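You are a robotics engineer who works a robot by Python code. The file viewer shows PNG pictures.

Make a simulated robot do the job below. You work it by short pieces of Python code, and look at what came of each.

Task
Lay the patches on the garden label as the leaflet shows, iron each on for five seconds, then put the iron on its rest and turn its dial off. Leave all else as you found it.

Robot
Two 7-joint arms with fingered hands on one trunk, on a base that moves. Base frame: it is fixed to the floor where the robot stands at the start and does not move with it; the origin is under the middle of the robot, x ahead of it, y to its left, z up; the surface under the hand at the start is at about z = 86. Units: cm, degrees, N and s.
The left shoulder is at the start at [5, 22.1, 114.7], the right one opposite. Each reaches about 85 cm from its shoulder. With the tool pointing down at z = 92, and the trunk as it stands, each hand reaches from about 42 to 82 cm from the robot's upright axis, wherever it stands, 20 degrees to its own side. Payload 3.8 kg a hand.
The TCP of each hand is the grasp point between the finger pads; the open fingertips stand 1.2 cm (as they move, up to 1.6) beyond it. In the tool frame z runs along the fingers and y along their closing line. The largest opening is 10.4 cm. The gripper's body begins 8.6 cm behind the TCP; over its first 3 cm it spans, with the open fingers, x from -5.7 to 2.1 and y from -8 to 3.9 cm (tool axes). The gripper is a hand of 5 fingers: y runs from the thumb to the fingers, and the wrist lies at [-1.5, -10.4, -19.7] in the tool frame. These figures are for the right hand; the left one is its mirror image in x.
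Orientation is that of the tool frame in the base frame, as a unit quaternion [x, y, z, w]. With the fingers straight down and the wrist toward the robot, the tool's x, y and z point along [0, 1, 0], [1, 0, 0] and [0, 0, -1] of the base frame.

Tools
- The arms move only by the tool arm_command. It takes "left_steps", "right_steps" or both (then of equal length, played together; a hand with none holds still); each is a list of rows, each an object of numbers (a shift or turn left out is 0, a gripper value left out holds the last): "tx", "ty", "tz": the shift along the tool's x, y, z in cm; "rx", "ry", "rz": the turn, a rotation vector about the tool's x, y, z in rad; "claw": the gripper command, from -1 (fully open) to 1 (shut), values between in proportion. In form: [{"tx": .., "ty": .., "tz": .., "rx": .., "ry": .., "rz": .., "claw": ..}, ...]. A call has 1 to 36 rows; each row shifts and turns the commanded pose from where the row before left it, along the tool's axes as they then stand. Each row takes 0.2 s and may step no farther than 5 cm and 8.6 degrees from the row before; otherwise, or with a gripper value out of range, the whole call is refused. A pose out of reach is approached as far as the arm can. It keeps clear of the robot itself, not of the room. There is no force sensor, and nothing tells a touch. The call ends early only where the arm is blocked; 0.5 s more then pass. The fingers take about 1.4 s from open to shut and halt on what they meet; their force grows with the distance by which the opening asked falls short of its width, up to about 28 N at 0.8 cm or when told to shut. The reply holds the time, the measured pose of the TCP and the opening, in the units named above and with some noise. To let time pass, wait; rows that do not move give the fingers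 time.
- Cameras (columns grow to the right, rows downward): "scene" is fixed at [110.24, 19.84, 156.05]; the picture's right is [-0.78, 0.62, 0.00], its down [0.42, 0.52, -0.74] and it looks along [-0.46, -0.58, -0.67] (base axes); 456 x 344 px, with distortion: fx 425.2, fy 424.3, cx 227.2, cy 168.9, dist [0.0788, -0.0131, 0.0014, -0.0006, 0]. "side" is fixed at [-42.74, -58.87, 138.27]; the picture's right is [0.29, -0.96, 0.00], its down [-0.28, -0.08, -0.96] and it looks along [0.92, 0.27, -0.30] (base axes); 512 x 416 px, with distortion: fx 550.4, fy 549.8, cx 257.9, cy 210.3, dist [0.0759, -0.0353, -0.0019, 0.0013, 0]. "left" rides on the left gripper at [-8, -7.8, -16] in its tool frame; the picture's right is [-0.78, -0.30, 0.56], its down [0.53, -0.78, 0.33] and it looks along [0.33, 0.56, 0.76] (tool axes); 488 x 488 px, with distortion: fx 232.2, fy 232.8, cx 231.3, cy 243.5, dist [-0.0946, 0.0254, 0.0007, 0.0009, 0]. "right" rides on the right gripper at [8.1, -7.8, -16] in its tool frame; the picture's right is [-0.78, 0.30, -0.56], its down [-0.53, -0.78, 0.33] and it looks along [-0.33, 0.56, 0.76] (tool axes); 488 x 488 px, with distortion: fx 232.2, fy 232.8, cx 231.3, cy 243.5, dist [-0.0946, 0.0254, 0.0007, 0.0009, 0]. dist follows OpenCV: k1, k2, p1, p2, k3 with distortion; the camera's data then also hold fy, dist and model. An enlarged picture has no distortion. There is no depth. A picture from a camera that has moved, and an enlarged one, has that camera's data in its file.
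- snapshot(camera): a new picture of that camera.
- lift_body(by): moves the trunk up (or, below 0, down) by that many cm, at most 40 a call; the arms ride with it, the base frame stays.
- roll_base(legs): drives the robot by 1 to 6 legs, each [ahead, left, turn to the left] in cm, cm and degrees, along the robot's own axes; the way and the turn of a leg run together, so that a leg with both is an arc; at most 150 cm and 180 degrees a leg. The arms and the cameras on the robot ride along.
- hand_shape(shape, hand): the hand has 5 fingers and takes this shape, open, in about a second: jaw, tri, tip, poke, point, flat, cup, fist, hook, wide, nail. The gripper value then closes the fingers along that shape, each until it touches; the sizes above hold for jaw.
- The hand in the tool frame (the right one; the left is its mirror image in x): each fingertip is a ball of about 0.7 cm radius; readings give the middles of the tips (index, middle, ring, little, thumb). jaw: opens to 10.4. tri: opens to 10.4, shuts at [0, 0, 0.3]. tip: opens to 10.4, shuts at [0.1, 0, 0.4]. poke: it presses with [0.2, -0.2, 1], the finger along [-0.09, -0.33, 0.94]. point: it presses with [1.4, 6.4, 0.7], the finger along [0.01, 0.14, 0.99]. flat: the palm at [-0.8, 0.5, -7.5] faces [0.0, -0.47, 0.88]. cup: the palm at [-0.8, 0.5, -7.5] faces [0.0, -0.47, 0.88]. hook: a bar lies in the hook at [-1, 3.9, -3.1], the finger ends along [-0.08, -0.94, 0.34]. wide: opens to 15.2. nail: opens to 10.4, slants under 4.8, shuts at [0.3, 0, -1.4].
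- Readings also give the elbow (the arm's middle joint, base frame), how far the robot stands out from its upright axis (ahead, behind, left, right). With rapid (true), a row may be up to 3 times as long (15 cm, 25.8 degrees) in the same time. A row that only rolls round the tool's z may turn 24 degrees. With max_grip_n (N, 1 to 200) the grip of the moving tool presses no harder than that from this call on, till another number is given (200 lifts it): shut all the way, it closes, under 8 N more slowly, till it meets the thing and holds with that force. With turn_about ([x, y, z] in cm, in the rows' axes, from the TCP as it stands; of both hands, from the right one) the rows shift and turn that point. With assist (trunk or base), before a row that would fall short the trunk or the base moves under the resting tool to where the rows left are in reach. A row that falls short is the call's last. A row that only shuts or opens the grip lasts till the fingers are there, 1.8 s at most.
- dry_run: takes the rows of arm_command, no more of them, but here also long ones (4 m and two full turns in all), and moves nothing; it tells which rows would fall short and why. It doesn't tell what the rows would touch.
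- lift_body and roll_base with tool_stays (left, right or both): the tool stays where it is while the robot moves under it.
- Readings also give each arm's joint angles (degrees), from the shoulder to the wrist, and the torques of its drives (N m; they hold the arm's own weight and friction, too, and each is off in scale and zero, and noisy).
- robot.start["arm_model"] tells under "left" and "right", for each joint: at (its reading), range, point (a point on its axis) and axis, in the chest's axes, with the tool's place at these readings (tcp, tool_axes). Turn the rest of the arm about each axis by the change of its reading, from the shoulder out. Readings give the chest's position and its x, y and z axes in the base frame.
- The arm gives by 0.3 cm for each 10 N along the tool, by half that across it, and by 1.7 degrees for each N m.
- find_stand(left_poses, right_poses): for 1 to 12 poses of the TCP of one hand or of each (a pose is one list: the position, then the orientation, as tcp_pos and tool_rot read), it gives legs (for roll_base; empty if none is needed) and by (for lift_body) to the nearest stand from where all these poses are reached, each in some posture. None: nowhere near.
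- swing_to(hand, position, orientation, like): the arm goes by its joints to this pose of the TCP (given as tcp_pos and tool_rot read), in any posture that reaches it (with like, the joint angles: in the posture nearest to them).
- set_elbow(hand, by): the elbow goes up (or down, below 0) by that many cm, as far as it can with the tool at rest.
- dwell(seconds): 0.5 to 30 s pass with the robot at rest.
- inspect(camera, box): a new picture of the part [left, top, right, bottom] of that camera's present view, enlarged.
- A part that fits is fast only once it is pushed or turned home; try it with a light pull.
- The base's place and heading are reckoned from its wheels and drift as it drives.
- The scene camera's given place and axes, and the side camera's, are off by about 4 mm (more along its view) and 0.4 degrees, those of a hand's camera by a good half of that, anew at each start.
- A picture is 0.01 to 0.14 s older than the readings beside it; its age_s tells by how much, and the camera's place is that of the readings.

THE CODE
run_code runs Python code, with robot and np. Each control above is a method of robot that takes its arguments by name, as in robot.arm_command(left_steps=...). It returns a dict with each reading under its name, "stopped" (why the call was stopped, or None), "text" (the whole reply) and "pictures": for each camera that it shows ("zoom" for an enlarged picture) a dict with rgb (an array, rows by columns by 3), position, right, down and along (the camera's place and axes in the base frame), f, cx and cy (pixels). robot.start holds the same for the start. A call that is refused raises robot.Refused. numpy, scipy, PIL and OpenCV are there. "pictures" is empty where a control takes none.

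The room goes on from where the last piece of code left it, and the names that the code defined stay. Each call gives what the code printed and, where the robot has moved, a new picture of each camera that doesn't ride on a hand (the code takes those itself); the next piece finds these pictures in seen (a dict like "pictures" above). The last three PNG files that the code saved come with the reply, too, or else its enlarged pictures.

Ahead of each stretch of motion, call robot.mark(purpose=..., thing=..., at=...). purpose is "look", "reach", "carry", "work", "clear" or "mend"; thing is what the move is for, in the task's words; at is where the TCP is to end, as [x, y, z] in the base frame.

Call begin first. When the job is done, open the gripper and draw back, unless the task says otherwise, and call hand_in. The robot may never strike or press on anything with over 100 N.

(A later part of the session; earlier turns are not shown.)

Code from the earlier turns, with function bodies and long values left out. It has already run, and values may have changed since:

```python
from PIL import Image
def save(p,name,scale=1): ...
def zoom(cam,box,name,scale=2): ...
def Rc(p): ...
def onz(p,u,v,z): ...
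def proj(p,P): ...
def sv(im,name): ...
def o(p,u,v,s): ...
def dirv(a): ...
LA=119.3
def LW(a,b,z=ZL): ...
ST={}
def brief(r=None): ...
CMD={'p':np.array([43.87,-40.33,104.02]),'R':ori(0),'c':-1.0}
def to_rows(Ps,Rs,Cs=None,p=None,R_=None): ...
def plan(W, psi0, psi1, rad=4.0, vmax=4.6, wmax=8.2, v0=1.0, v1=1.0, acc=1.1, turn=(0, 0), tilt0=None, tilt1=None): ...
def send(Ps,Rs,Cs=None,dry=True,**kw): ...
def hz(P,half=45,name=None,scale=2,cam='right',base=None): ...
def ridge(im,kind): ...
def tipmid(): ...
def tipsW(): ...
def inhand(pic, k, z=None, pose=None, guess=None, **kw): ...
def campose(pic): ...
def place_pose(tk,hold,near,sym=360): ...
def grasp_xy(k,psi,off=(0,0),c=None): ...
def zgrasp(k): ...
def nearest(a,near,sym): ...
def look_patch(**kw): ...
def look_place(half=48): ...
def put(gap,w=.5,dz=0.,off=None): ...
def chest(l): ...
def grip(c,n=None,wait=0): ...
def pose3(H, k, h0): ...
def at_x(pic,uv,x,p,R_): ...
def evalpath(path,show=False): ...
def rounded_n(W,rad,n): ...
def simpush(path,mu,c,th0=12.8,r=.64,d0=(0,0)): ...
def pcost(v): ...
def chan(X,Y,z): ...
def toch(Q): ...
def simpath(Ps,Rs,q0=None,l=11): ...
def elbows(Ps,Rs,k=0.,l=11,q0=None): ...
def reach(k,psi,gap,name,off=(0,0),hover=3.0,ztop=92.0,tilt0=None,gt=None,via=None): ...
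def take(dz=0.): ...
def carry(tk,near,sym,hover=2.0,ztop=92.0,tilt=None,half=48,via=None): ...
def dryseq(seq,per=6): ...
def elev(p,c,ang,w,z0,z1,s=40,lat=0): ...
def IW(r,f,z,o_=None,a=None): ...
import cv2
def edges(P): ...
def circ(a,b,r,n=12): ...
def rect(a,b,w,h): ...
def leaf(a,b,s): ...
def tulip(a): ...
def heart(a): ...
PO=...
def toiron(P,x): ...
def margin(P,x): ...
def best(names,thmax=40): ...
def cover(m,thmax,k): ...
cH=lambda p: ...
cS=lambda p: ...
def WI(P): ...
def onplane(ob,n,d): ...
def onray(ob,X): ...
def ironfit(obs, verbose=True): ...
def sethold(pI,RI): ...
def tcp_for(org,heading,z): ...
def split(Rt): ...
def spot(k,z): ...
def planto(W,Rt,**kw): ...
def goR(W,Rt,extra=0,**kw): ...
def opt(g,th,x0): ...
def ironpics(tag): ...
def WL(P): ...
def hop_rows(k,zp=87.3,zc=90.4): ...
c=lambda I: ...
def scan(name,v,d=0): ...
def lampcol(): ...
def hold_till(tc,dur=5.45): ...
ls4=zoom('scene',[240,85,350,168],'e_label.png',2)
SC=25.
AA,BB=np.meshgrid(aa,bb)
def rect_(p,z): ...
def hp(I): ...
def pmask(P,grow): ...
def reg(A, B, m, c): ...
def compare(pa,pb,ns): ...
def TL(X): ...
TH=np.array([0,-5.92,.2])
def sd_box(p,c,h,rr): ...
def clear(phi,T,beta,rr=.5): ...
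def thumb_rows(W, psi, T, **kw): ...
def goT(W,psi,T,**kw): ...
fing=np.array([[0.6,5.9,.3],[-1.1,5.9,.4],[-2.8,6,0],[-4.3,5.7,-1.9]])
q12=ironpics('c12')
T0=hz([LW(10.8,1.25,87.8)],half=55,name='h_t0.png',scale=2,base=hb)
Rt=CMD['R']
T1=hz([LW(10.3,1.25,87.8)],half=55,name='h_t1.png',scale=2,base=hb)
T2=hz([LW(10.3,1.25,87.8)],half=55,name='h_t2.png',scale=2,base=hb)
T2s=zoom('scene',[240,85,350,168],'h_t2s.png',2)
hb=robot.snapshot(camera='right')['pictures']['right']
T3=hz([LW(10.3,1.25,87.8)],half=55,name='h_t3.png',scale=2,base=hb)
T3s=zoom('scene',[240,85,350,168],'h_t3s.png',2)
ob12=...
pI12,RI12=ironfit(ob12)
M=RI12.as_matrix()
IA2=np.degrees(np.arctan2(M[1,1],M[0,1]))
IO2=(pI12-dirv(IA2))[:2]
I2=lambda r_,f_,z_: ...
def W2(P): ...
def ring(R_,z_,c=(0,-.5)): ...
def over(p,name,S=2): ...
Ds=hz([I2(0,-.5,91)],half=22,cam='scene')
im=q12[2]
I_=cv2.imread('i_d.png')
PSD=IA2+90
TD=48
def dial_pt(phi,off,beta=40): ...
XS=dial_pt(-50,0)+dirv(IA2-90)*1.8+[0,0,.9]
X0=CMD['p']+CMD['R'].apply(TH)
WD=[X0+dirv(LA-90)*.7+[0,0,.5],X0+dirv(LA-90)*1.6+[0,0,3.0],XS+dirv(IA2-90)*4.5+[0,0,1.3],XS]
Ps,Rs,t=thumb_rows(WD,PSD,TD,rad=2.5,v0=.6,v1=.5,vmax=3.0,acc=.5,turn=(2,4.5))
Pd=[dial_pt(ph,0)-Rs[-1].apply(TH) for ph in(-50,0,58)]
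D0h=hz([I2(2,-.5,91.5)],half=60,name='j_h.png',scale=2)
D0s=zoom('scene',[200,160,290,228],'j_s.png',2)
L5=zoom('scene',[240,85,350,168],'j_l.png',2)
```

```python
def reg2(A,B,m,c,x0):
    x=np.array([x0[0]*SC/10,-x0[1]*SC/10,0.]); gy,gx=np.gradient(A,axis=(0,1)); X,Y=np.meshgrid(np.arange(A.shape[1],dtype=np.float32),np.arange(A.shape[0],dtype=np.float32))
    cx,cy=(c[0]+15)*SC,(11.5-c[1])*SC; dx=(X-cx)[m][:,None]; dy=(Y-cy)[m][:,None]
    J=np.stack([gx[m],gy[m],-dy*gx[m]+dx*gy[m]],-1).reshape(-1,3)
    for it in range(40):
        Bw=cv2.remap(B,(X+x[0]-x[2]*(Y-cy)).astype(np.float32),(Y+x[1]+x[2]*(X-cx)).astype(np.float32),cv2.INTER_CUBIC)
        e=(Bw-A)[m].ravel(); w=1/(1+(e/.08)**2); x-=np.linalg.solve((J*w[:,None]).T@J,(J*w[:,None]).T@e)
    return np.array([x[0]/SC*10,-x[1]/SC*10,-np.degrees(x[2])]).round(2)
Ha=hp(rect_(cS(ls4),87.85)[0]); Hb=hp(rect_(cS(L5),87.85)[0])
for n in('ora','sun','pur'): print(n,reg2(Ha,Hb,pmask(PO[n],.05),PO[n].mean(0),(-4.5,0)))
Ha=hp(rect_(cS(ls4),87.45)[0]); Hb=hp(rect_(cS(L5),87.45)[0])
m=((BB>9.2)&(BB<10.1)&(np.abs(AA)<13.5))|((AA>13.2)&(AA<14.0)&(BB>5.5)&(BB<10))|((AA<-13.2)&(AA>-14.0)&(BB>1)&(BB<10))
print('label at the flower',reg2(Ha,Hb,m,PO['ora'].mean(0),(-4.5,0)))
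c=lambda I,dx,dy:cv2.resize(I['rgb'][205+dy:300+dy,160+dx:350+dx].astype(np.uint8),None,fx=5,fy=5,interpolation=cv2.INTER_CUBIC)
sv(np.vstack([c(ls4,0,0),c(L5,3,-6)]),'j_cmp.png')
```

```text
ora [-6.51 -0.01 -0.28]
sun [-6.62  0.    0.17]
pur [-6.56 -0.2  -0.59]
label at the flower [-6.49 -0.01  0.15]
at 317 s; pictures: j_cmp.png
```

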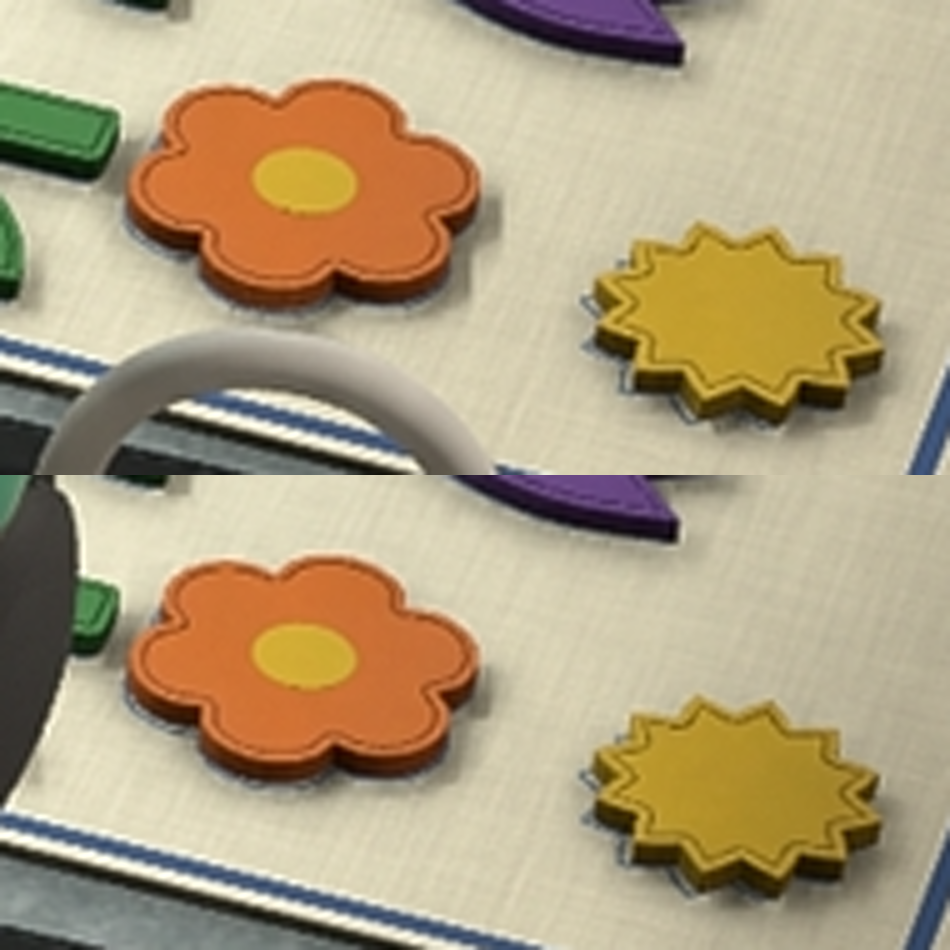

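```python
pH_,RH_=ironfit([('hand',cH(D0h),dict(arrow=(424,627),c=(349,770),z0=(583,868),H=(793,932))),('scene',cS(D0s),dict(cl=(311,458),zl=(441,486),SILK=(484,351),WOOL=(559,309),sL=(755,524),sT=(808,318),sR=(831,341),hcL=(724,644),lamp=(430,108)))])
pc_,Rc_=campose(D0h); print('thumb by camera pose',W2(pc_+Rc_.apply(TH)).round(2),'cmd',W2(CMD['p']+CMD['R'].apply(TH)).round(2),'iron',W2(pH_).round(2))
def dial_pt(phi,off,beta=42):
    b_=np.radians(beta); Rr=2.5+(.7+off)*np.cos(b_); return I2(Rr*np.cos(np.radians(phi)),-.5+Rr*np.sin(np.radians(phi)),91.0+(.7+off)*np.sin(b_))
Rd=CMD['R']
def thumb_send(Xs): return send([X-Rd.apply(TH) for X in Xs],[Rd]*len(Xs))
def dial_angle(name=None):
    p=hz([I2(0,-.5,91)],half=24,cam='scene'); 
    if name: save(p,name,2)
    return p
robot.mark(purpose='work',thing="iron's dial: turn it to OFF",at=[float(x) for x in dial_pt(56,-.25)-Rd.apply(TH)])
Xs=[dial_pt(-49,.3)+dirv(IA2-90)*.7+[0,0,.15],dial_pt(-50,.25),dial_pt(-50,-.25)]+[dial_pt(ph,-.28) for ph in(-42,-30,-16,-2)]
r=thumb_send(Xs); brief(); print(W2(tipsW()[1]).round(2),W2(Xs[-1]).round(2),ST['right_fingertips'][4],ST['right_joint torques'])
D1h=hz([I2(2,-.5,91.5)],half=60,name='k_h.png',scale=2)
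D1s=zoom('scene',[200,160,290,228],'k_s.png',2)
```

```text
sole pt [ 66.65 -30.    86.53] heading -60.0 pitch(nose up) 0.4 roll(right up) -0.4 res [0.03 0.05 0.02 0.01 0.05 0.03 0.04 0.01 0.07 0.28 0.1  0.03 0.05]
thumb by camera pose [ 3.81 -3.01 92.25] cmd [ 3.82 -2.9  92.35] iron [-0.16  1.   86.53]
t 318.9 stop None pos [66.63, -28.23, 95.73] psi 29.7 z [ 0.643  0.369 -0.671] gap 10.21 q [27.9, 27.4, -6.5, 64.4, 108.6, -36.3, -82.9] elb [15.87, -35.32, 104.01]
[ 3.09 -0.37 91.07] [ 2.81 -0.6  91.28] [-0.17, -6.21, 0.09] [14.13, 4.73, 3.61, 6.57, 0.75, 0.3, -0.06]
at 319 s; pictures: scene, side, k_h.png, k_s.png
```

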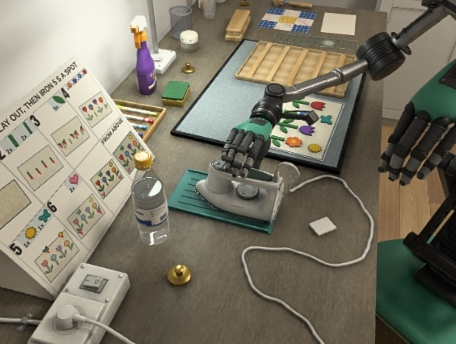

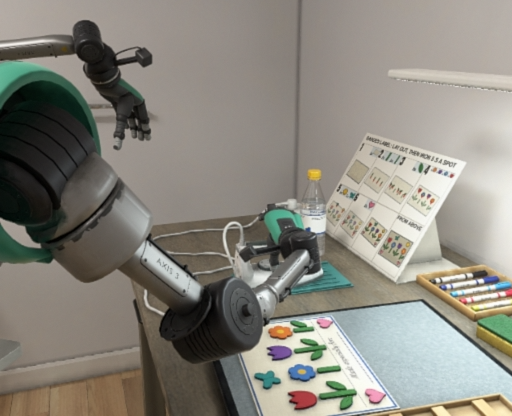

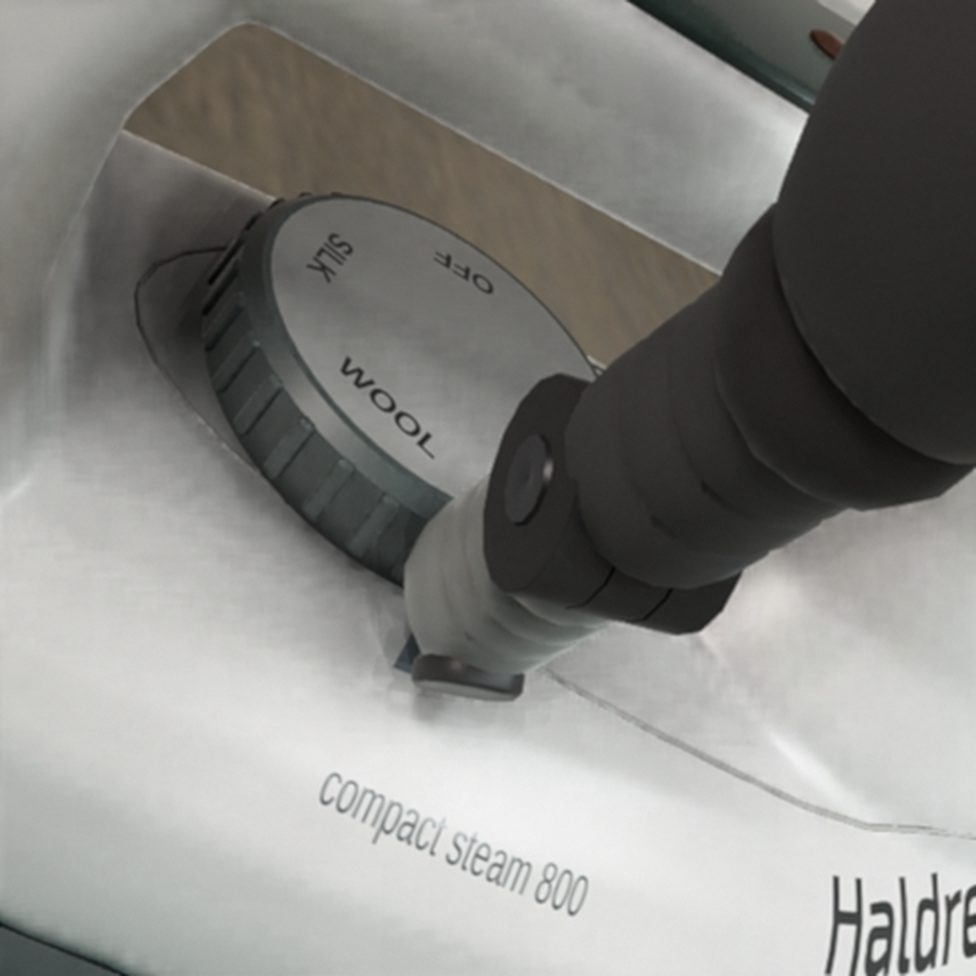

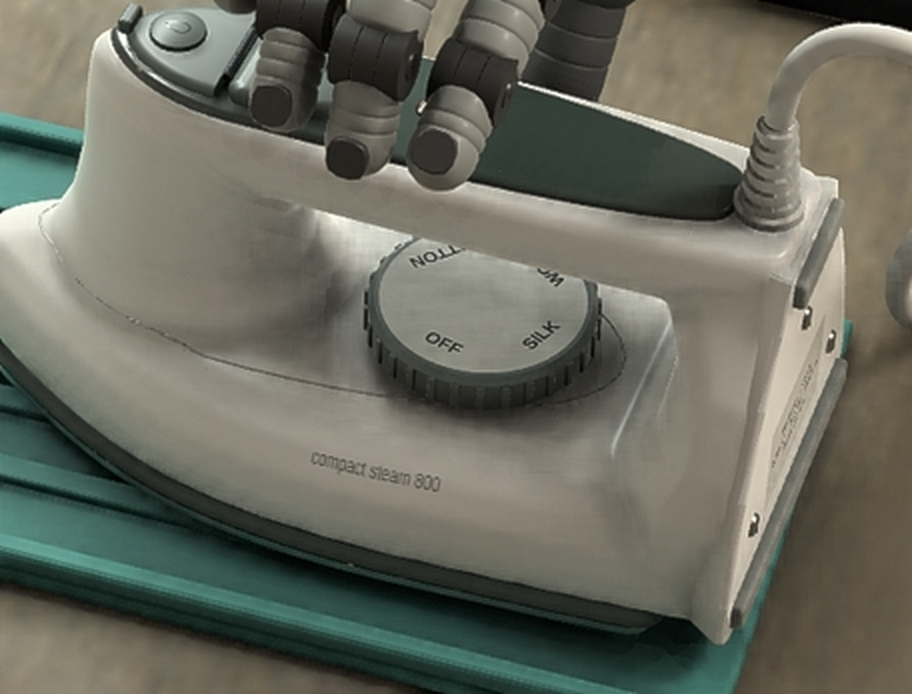

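```python
up=np.array([0,0,.1]); out=dirv(IA2-90)
Xs=[dial_pt(ph,-.28)+up*k for ph,k in((10,.5),(24,1),(38,1),(51,1),(60,1))]
Xs+=[dial_pt(58,.35)+out*.25,dial_pt(40,.75,30),dial_pt(12,.9,30),dial_pt(-18,.9,30),dial_pt(-42,.7,30),dial_pt(-53,.25),dial_pt(-54,-.28)+up]
Xs+=[dial_pt(ph,-.3)+up for ph in(-45,-32,-18,-4,10,22)]
r=thumb_send(Xs); brief(); print(W2(tipsW()[1]).round(2),W2(Xs[-1]).round(2),ST['right_fingertips'][4],ST['right_joint torques'])
D2h=hz([I2(2,-.5,91.5)],half=60,name='k_h.png',scale=2)
D2s=zoom('scene',[200,160,290,228],'k_s.png',2)
```

```text
t 323.1 stop None pos [67.29, -29.03, 95.97] psi 29.9 z [ 0.644  0.368 -0.67 ] gap 9.91 q [30.3, 26.9, -5.8, 60.7, 109.0, -38.2, -84.7] elb [17.08, -35.15, 104.55]
[ 2.85  0.73 91.45] [ 2.59  0.55 91.37] [-0.23, -6.06, 0.03] [14.15, 4.79, 3.12, 7.22, 0.85, 0.18, -0.01]
at 323 s; pictures: scene, side, k_h.png, k_s.png
```

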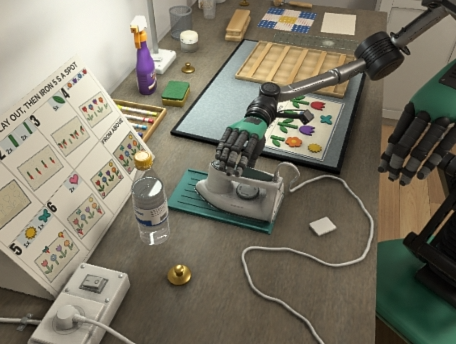

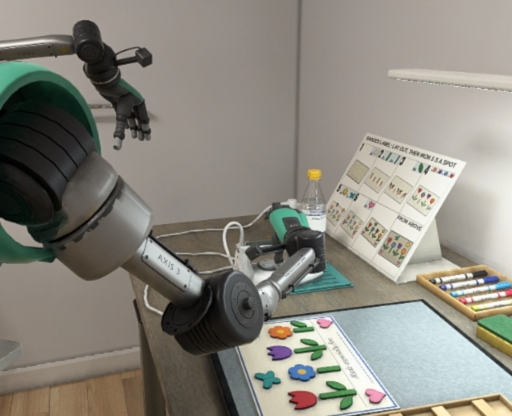

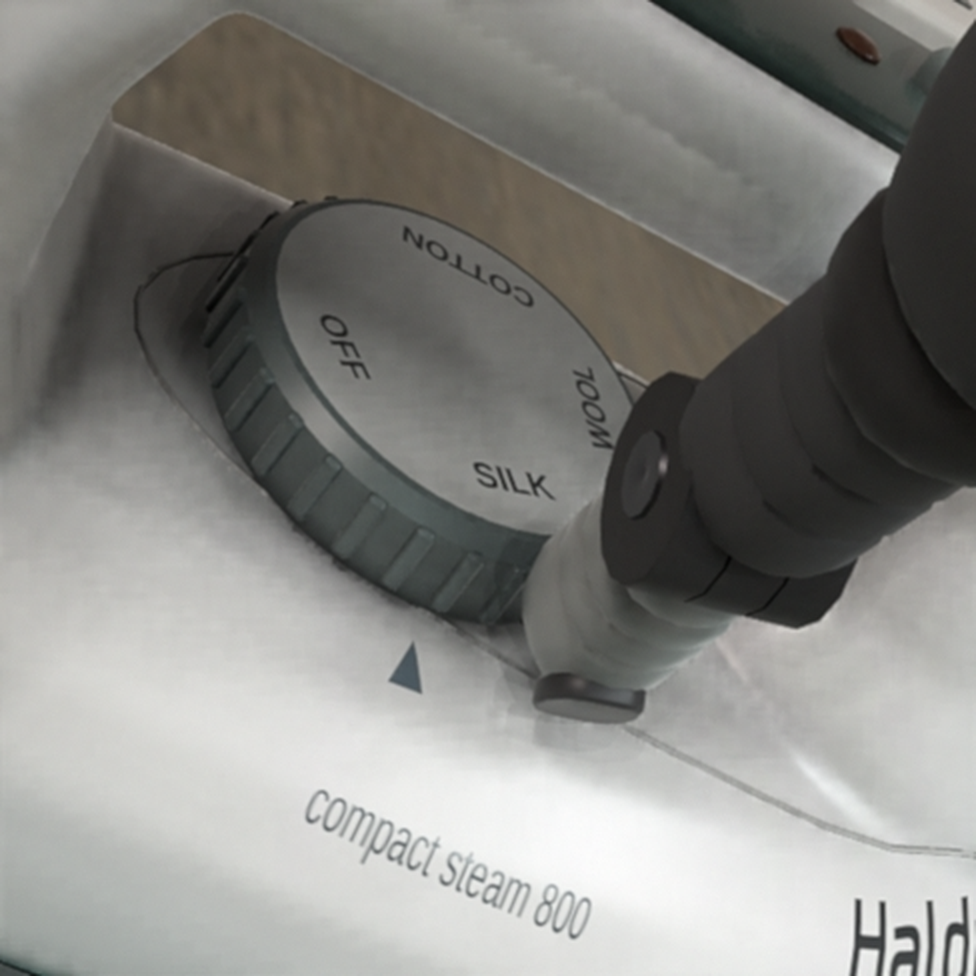

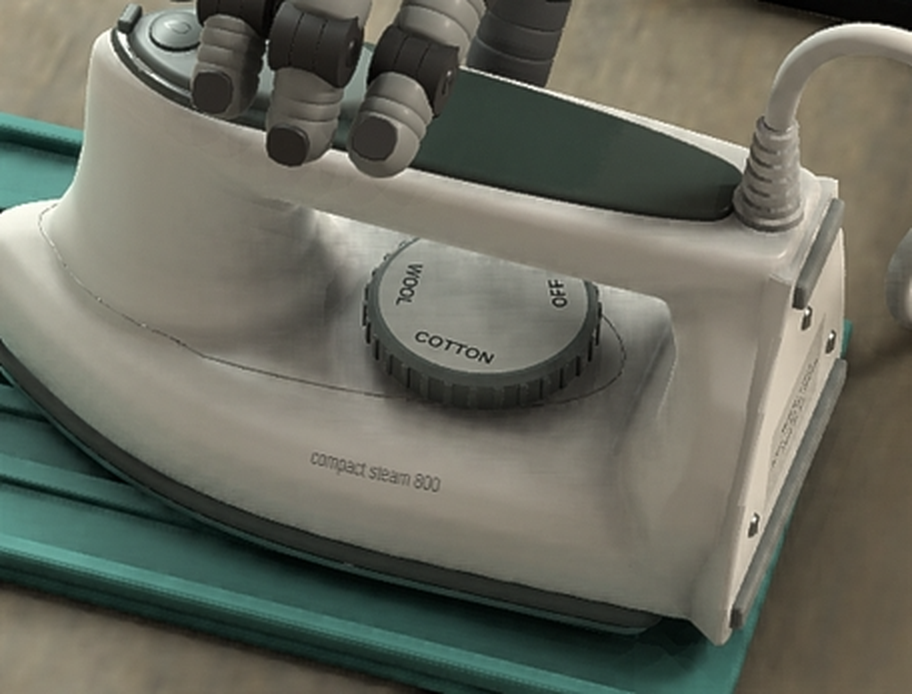

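```python
def dang(p,uv):
    q=W2(onz(*o(p,*uv,2),91.1)); return np.degrees(np.arctan2(q[1]+.5,q[0]))
print('OFF at',dang(cS(D0s),(409,305)),dang(cS(D1s),(444,343)),dang(cS(D2s),(558,293)),'SILK',dang(cS(D0s),(484,351)),'COTTON',dang(cS(D2s),(454,347)))
Xs=[dial_pt(ph,-.3)+up for ph in(32,44,52)]
Xs+=[dial_pt(50,.35)+out*.2,dial_pt(30,.7,30),dial_pt(5,.6,30),dial_pt(-9,.2),dial_pt(-10,-.28)+up]
Xs+=[dial_pt(ph,-.32)+up for ph in(-1,11,21,27)]
r=thumb_send(Xs); brief(); print(W2(tipsW()[1]).round(2),W2(Xs[-1]).round(2),ST['right_fingertips'][4],ST['right_joint torques'])
D3h=hz([I2(2,-.5,91.5)],half=60,name='k_h.png',scale=2)
D3s=zoom('scene',[200,160,290,228],'k_s.png',2)
```

```text
OFF at 128.9166014966643 173.1287335042591 -71.82649716758159 SILK -159.80218799800525 COTTON -179.54673925795518
t 326.0 stop None pos [67.46, -29.24, 95.74] psi 30.0 z [ 0.641  0.367 -0.674] gap 9.42 q [31.2, 26.3, -5.1, 59.4, 108.1, -39.1, -85.0] elb [17.39, -35.06, 104.72]
[ 2.72  0.85 91.23] [ 2.48  0.76 91.35] [-0.08, -6.0, 0.12] [13.72, 4.49, 2.66, 6.64, 0.76, 0.18, 0.01]
at 327 s; pictures: scene, side, k_h.png, k_s.png
```

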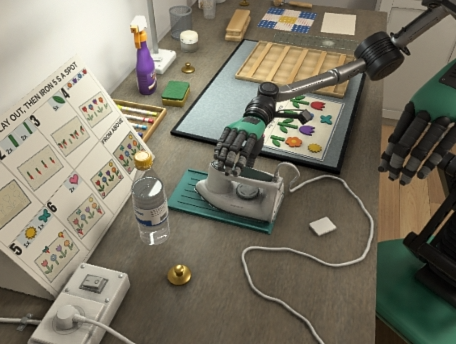

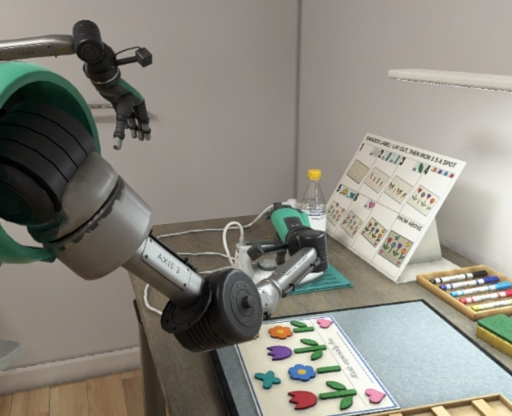

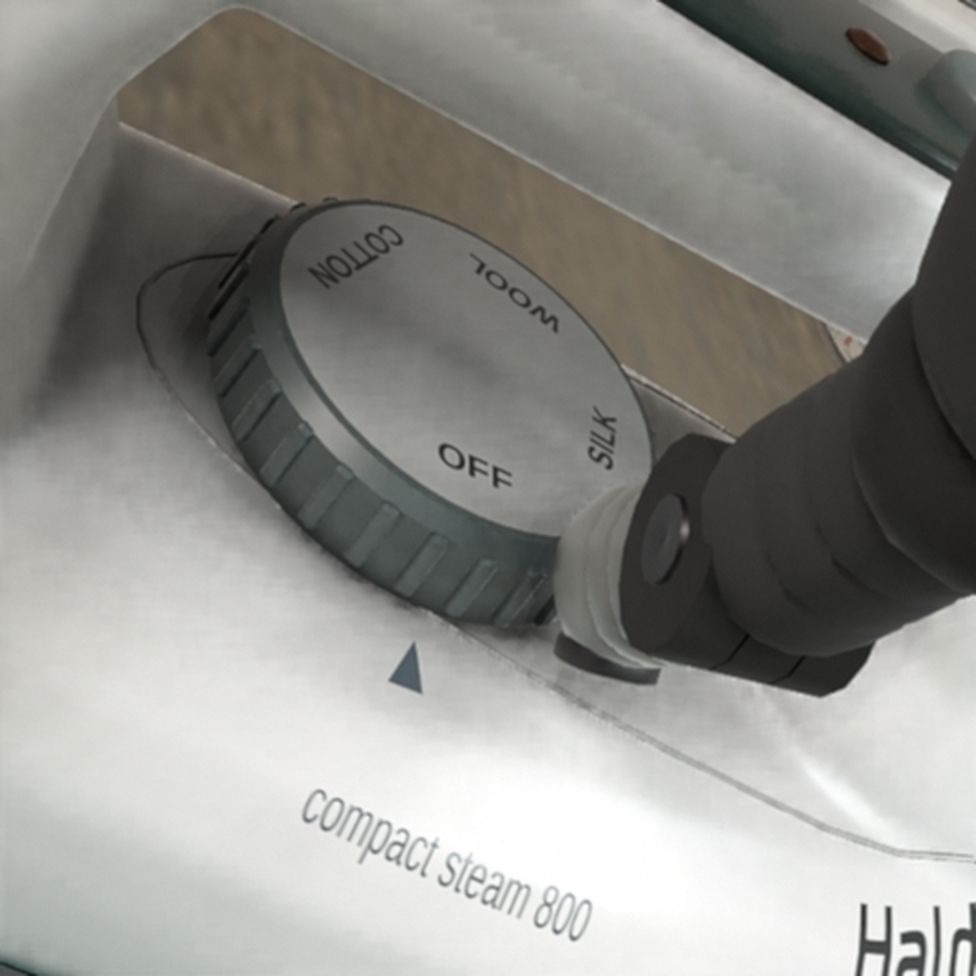

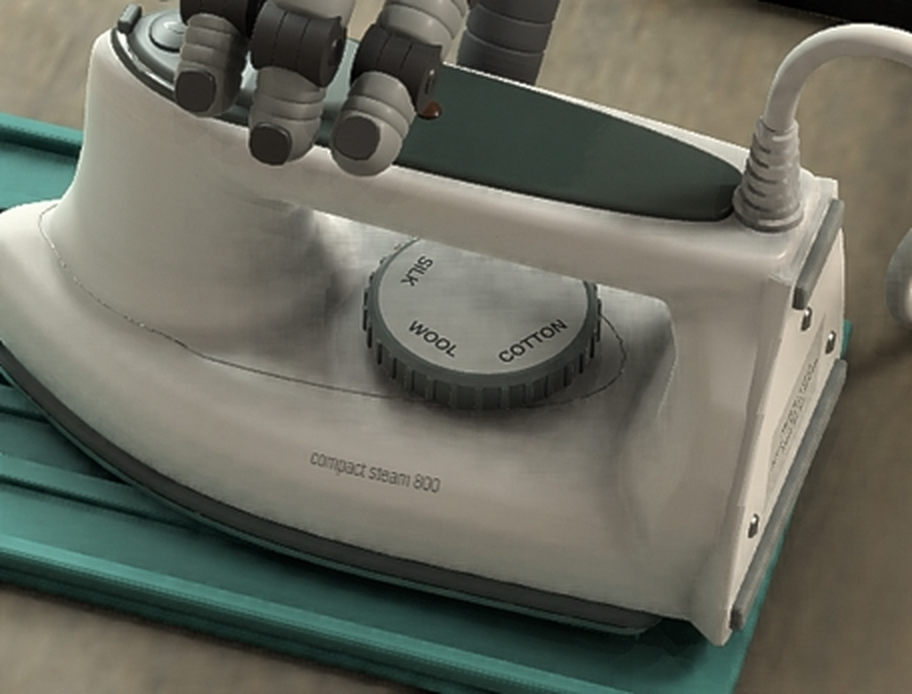

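```python
def topview(p,z,S=90,half=3.6):
    g=np.arange(-half,half,1/S); F_,R_=np.meshgrid(g,g)   # columns: forward, rows: right
    W=np.r_[IO2,z]+R_.reshape(-1,1)*dirv(IA2-90)+(F_.reshape(-1,1)-.5)*dirv(IA2)
    uv=proj(p,W).astype(np.float32).reshape(*F_.shape,2); im=cv2.remap(p['rgb'].astype(np.uint8),uv[...,0],uv[...,1],cv2.INTER_CUBIC)
    c=int(half*S); cv2.line(im,(c,0),(c,2*c),(255,0,0),1); cv2.line(im,(0,c),(2*c,c),(255,0,0),1); cv2.circle(im,(c,c),int(2.2*S),(255,200,0),1); return im
sv(np.vstack([np.hstack([topview(cH(D3h),91.0),topview(cS(D3s),91.0)]),np.hstack([topview(cH(q12[0]),91.0),topview(cS(D0s),91.0)])]),'l_top.png')
def bdir(p,a,b):
    d=W2(onz(*o(p,*b,2),91.05))-W2(onz(*o(p,*a,2),91.05)); return round(np.degrees(np.arctan2(d[1],d[0])),1)
print('COTTON baseline now',bdir(cS(D3s),(501,360),(564,325)),bdir(cH(D3h),(398,233),(314,280)),'at start',bdir(cH(q12[0]),(400,489),(470,532)),'OFF now',bdir(cH(D3h),(439,452),(511,481)))
```

```text
COTTON baseline now -30.7 -30.5 at start 93.8 OFF now 94.5
at 327 s; pictures: l_top.png
```

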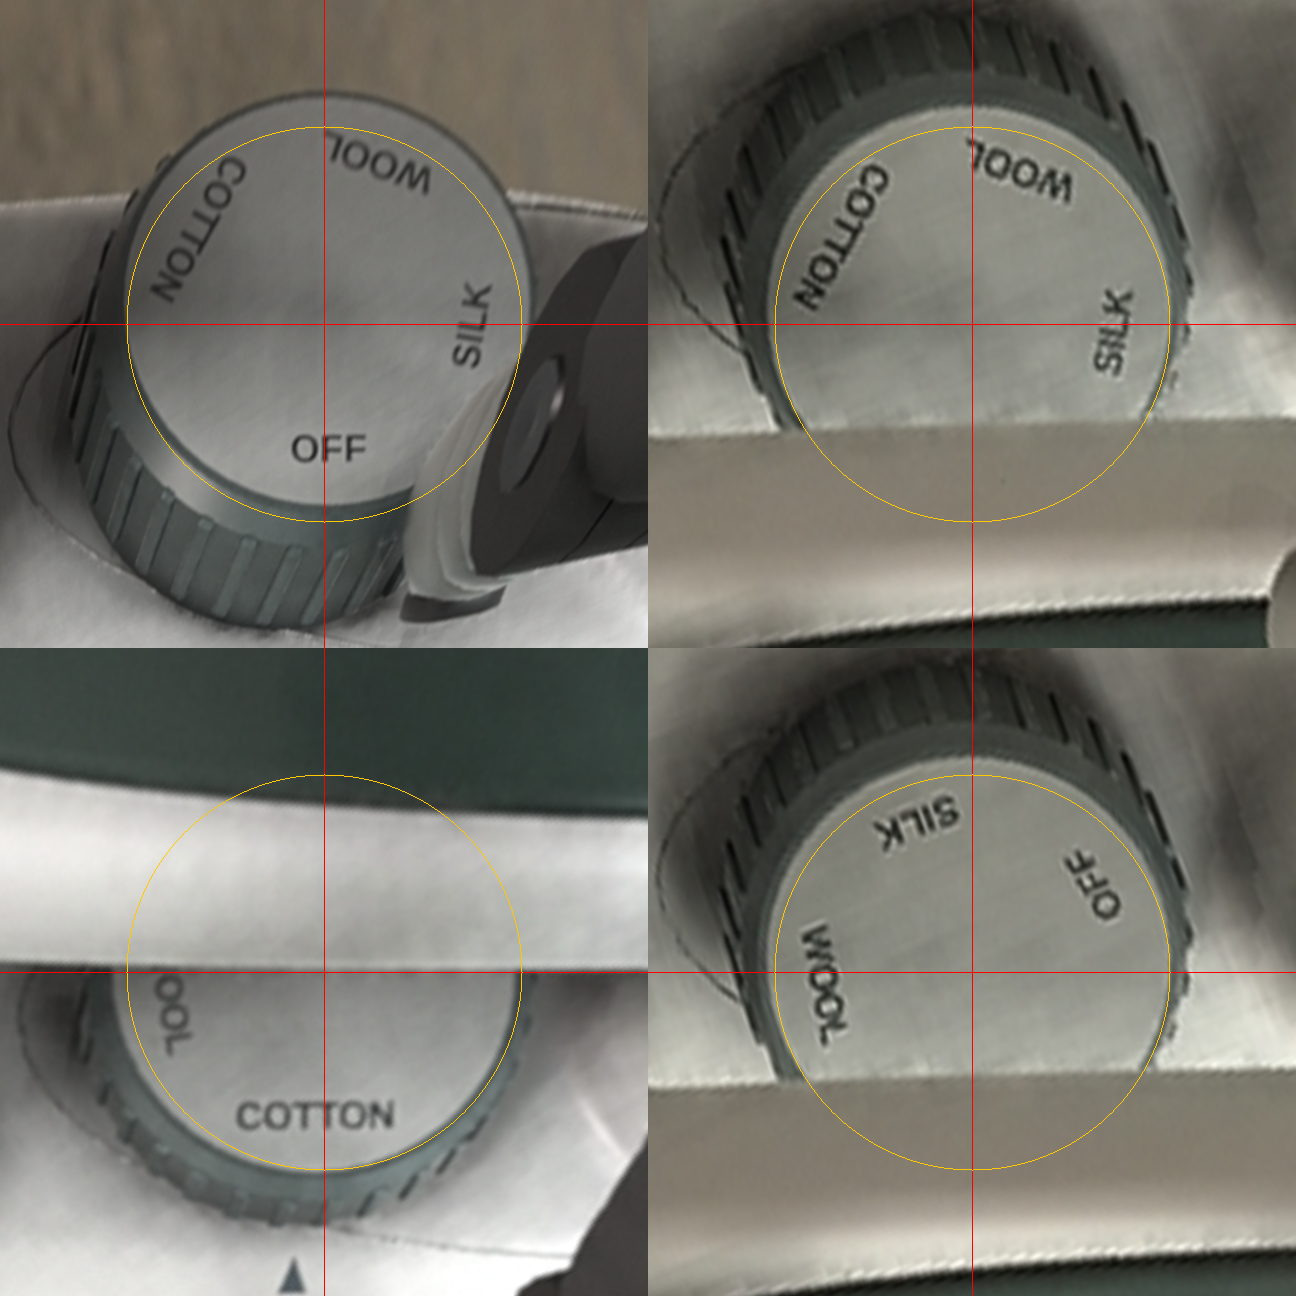

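```python
X1=dial_pt(31,-.1)+up; X2=dial_pt(31,.7,35)
XE=I2(13,-.5,106)
Ps0=[X1-Rd.apply(TH),X2-Rd.apply(TH)]
Xs,Rs=plan([X2,X2+out*2.5+[0,0,1.8],XE],PSD,PSD,tilt0=CMD['t'],tilt1=np.array([-np.radians(15),0,0]),rad=2.5,v0=1.0,v1=.8,vmax=3.4,acc=.7,turn=(4,0))
Ps=Ps0+[X-R_.apply(TH) for X,R_ in zip(Xs,Rs)]; Rs=[Rd,Rd]+Rs
for P,R_ in zip(Ps,Rs): print(W2(P+R_.apply(TH)).round(1),W2(P+R_.apply(fing[0])).round(1))
robot.mark(purpose='clear',thing="iron's dial",at=[float(x) for x in Ps[-1]])
r=send(Ps,Rs); CMD['t']=np.array([-np.radians(15),0,0]); brief()
F1=hz([I2(1,-.5,91)],half=45,name='m_h.png',scale=2)
F2=zoom('scene',[200,160,290,228],'m_s.png',2)
F3=hz([LW(0,0,87.6)],half=120,name='m_l.png',scale=2,cam='side')
```

```text
[ 2.5  1.  91.5] [ -5.5   0.4 100.2]
[ 3.1  1.4 91.8] [ -4.9   0.8 100.5]
[ 4.1  1.4 92.5] [ -3.9   0.8 101.2]
[ 5.4  1.3 93.7] [ -2.6   0.7 102.4]
[ 6.8  1.1 95.5] [ -1.7   0.5 103.8]
[ 8.   0.8 97.7] [ -1.2   0.2 105. ]
[ 9.3  0.4 99.8] [ -0.7  -0.2 106.1]
[1.06e+01 1.00e-01 1.02e+02] [ -0.   -0.5 107.2]
[ 11.7  -0.2 103.8] [  0.6  -0.8 108. ]
[ 12.5  -0.4 105.1] [  1.2  -1.  108.6]
[ 13.   -0.5 106. ] [  1.6  -1.1 109. ]
t 330.5 stop None pos [59.44, -32.32, 107.68] psi 29.4 z [ 0.226  0.127 -0.966] gap 9.95 q [44.8, 57.4, -27.7, 88.3, 79.7, -57.2, -18.1] elb [15.36, -45.9, 115.53]
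at 330 s; pictures: scene, side, m_h.png, m_s.png, m_l.png
```

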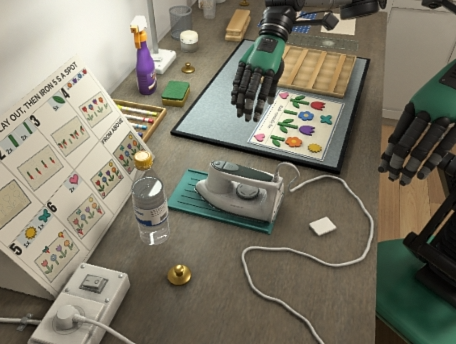

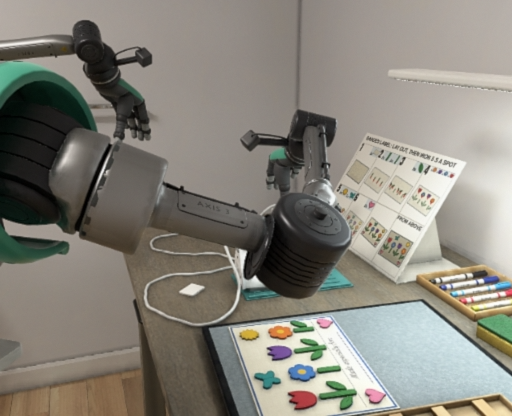

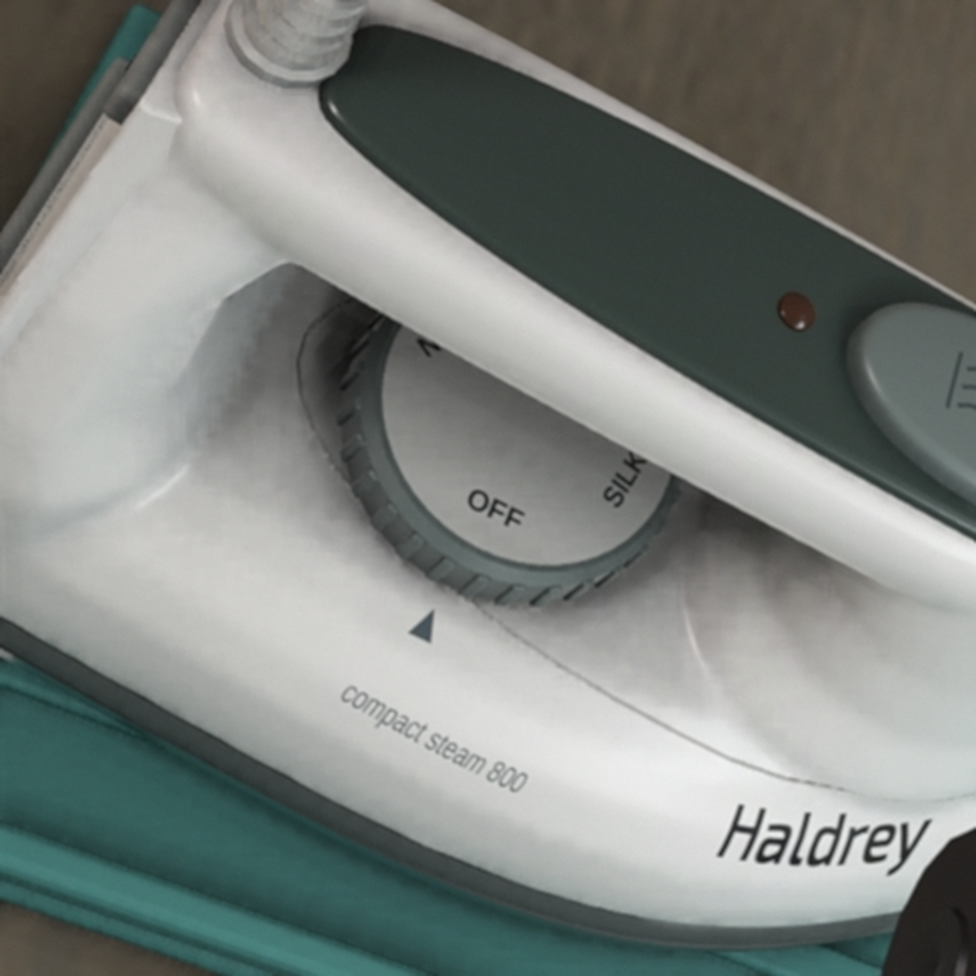

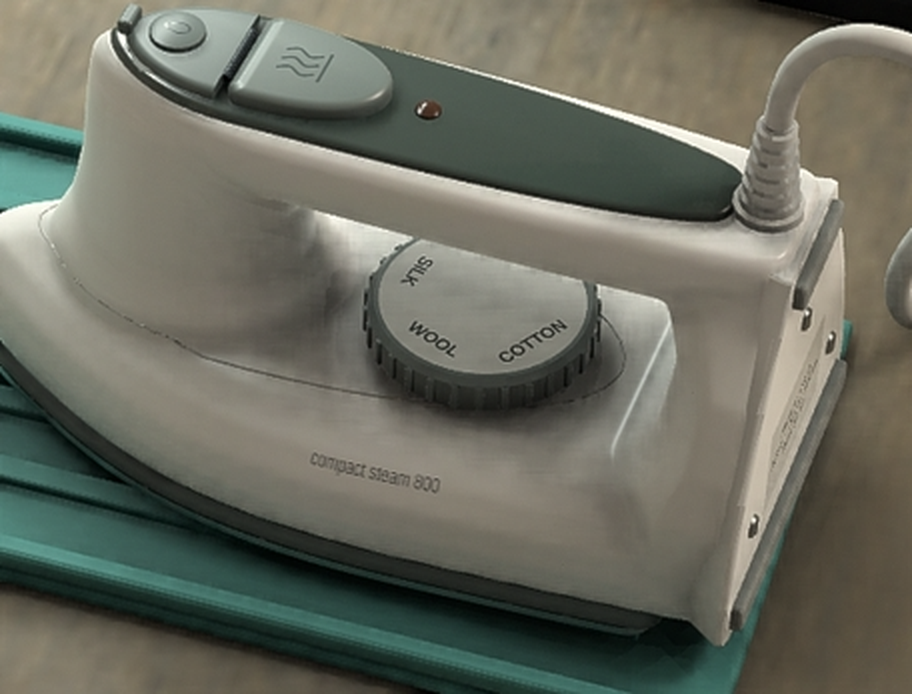

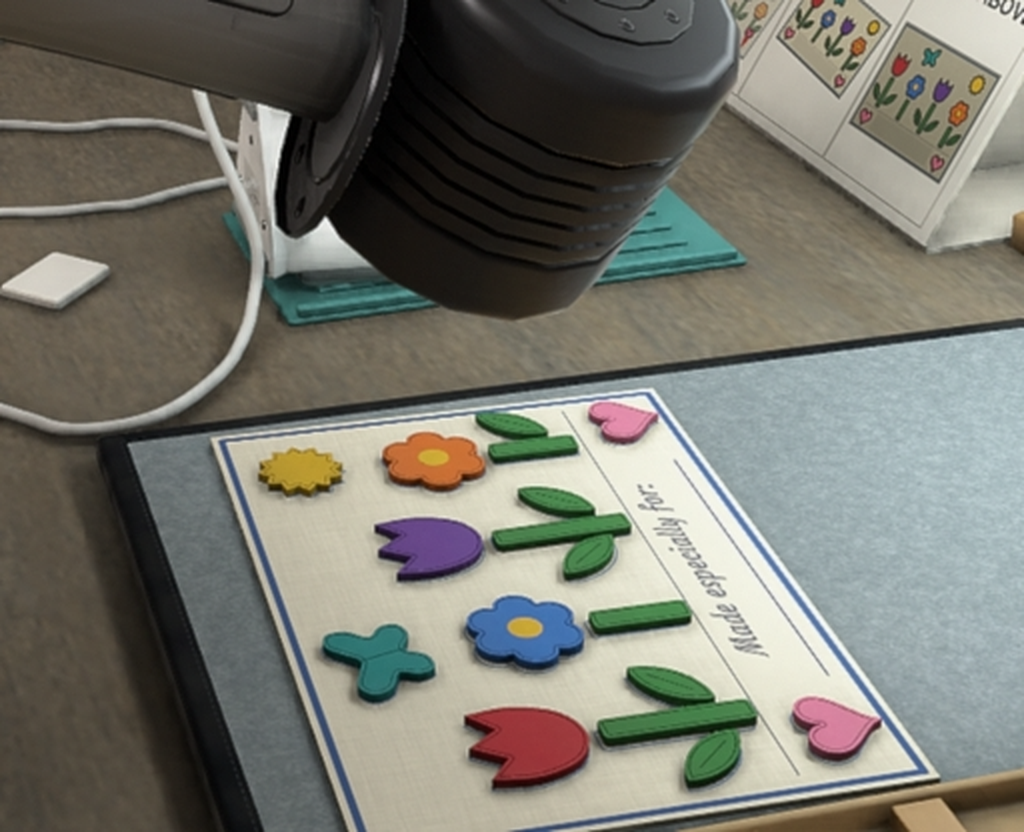

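```python
fs=robot.snapshot(camera='scene')['pictures']['scene']; fd=robot.snapshot(camera='side')['pictures']['side']
big=lambda p:cv2.resize(p['rgb'].astype(np.uint8),None,fx=2,fy=2,interpolation=cv2.INTER_CUBIC)
sv(np.vstack([big(robot.start['pictures']['scene']),big(fs)]),'n_scene.png')
sv(np.hstack([robot.start['pictures']['side']['rgb'].astype(np.uint8),fd['rgb'].astype(np.uint8)]),'n_side.png')
zoom('scene',[240,85,350,168],'n_label.png',2);
```

```text
at 330 s; pictures: n_scene.png, n_side.png, n_label.png
```

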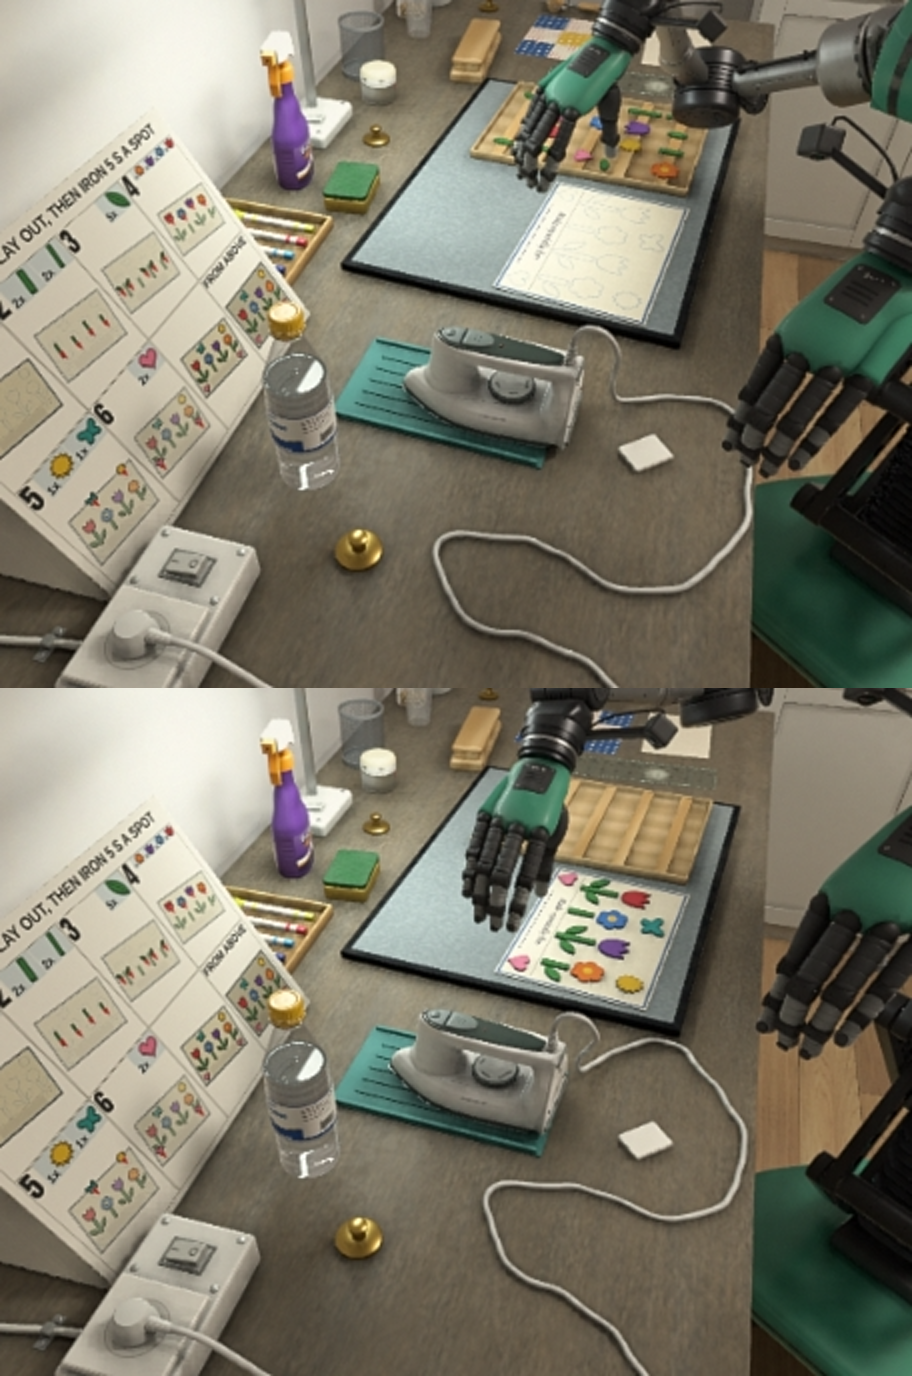

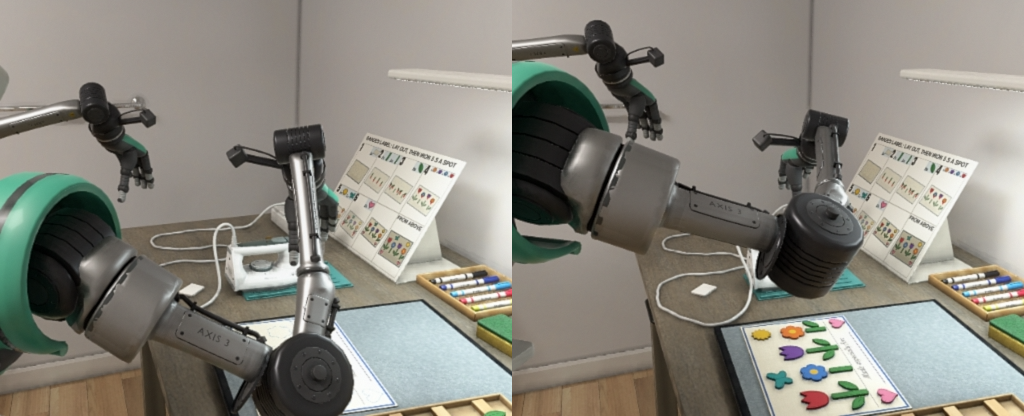

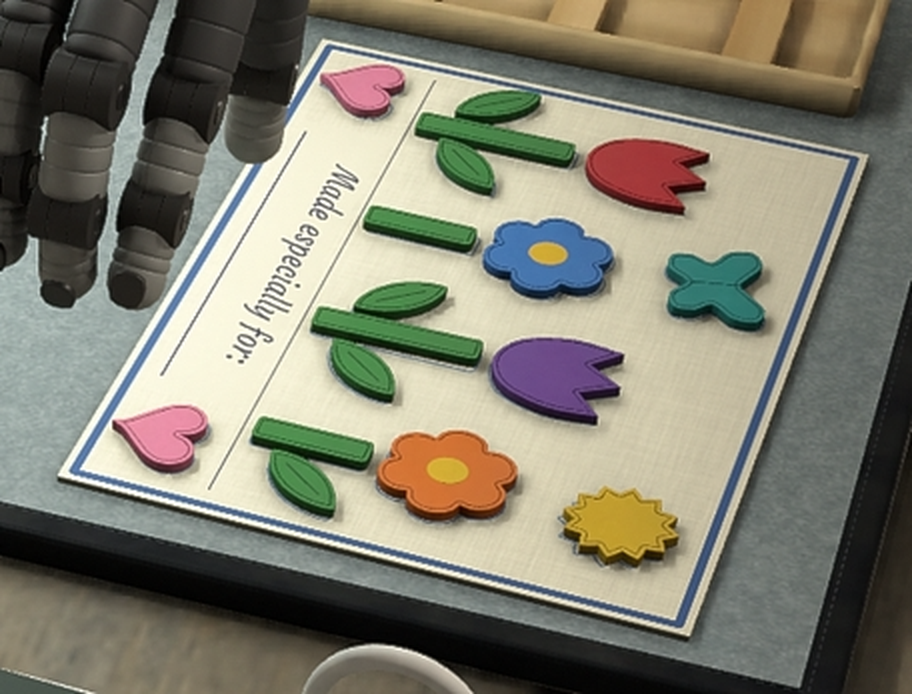

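Request:
hand_in()

```text
Handed in.
```

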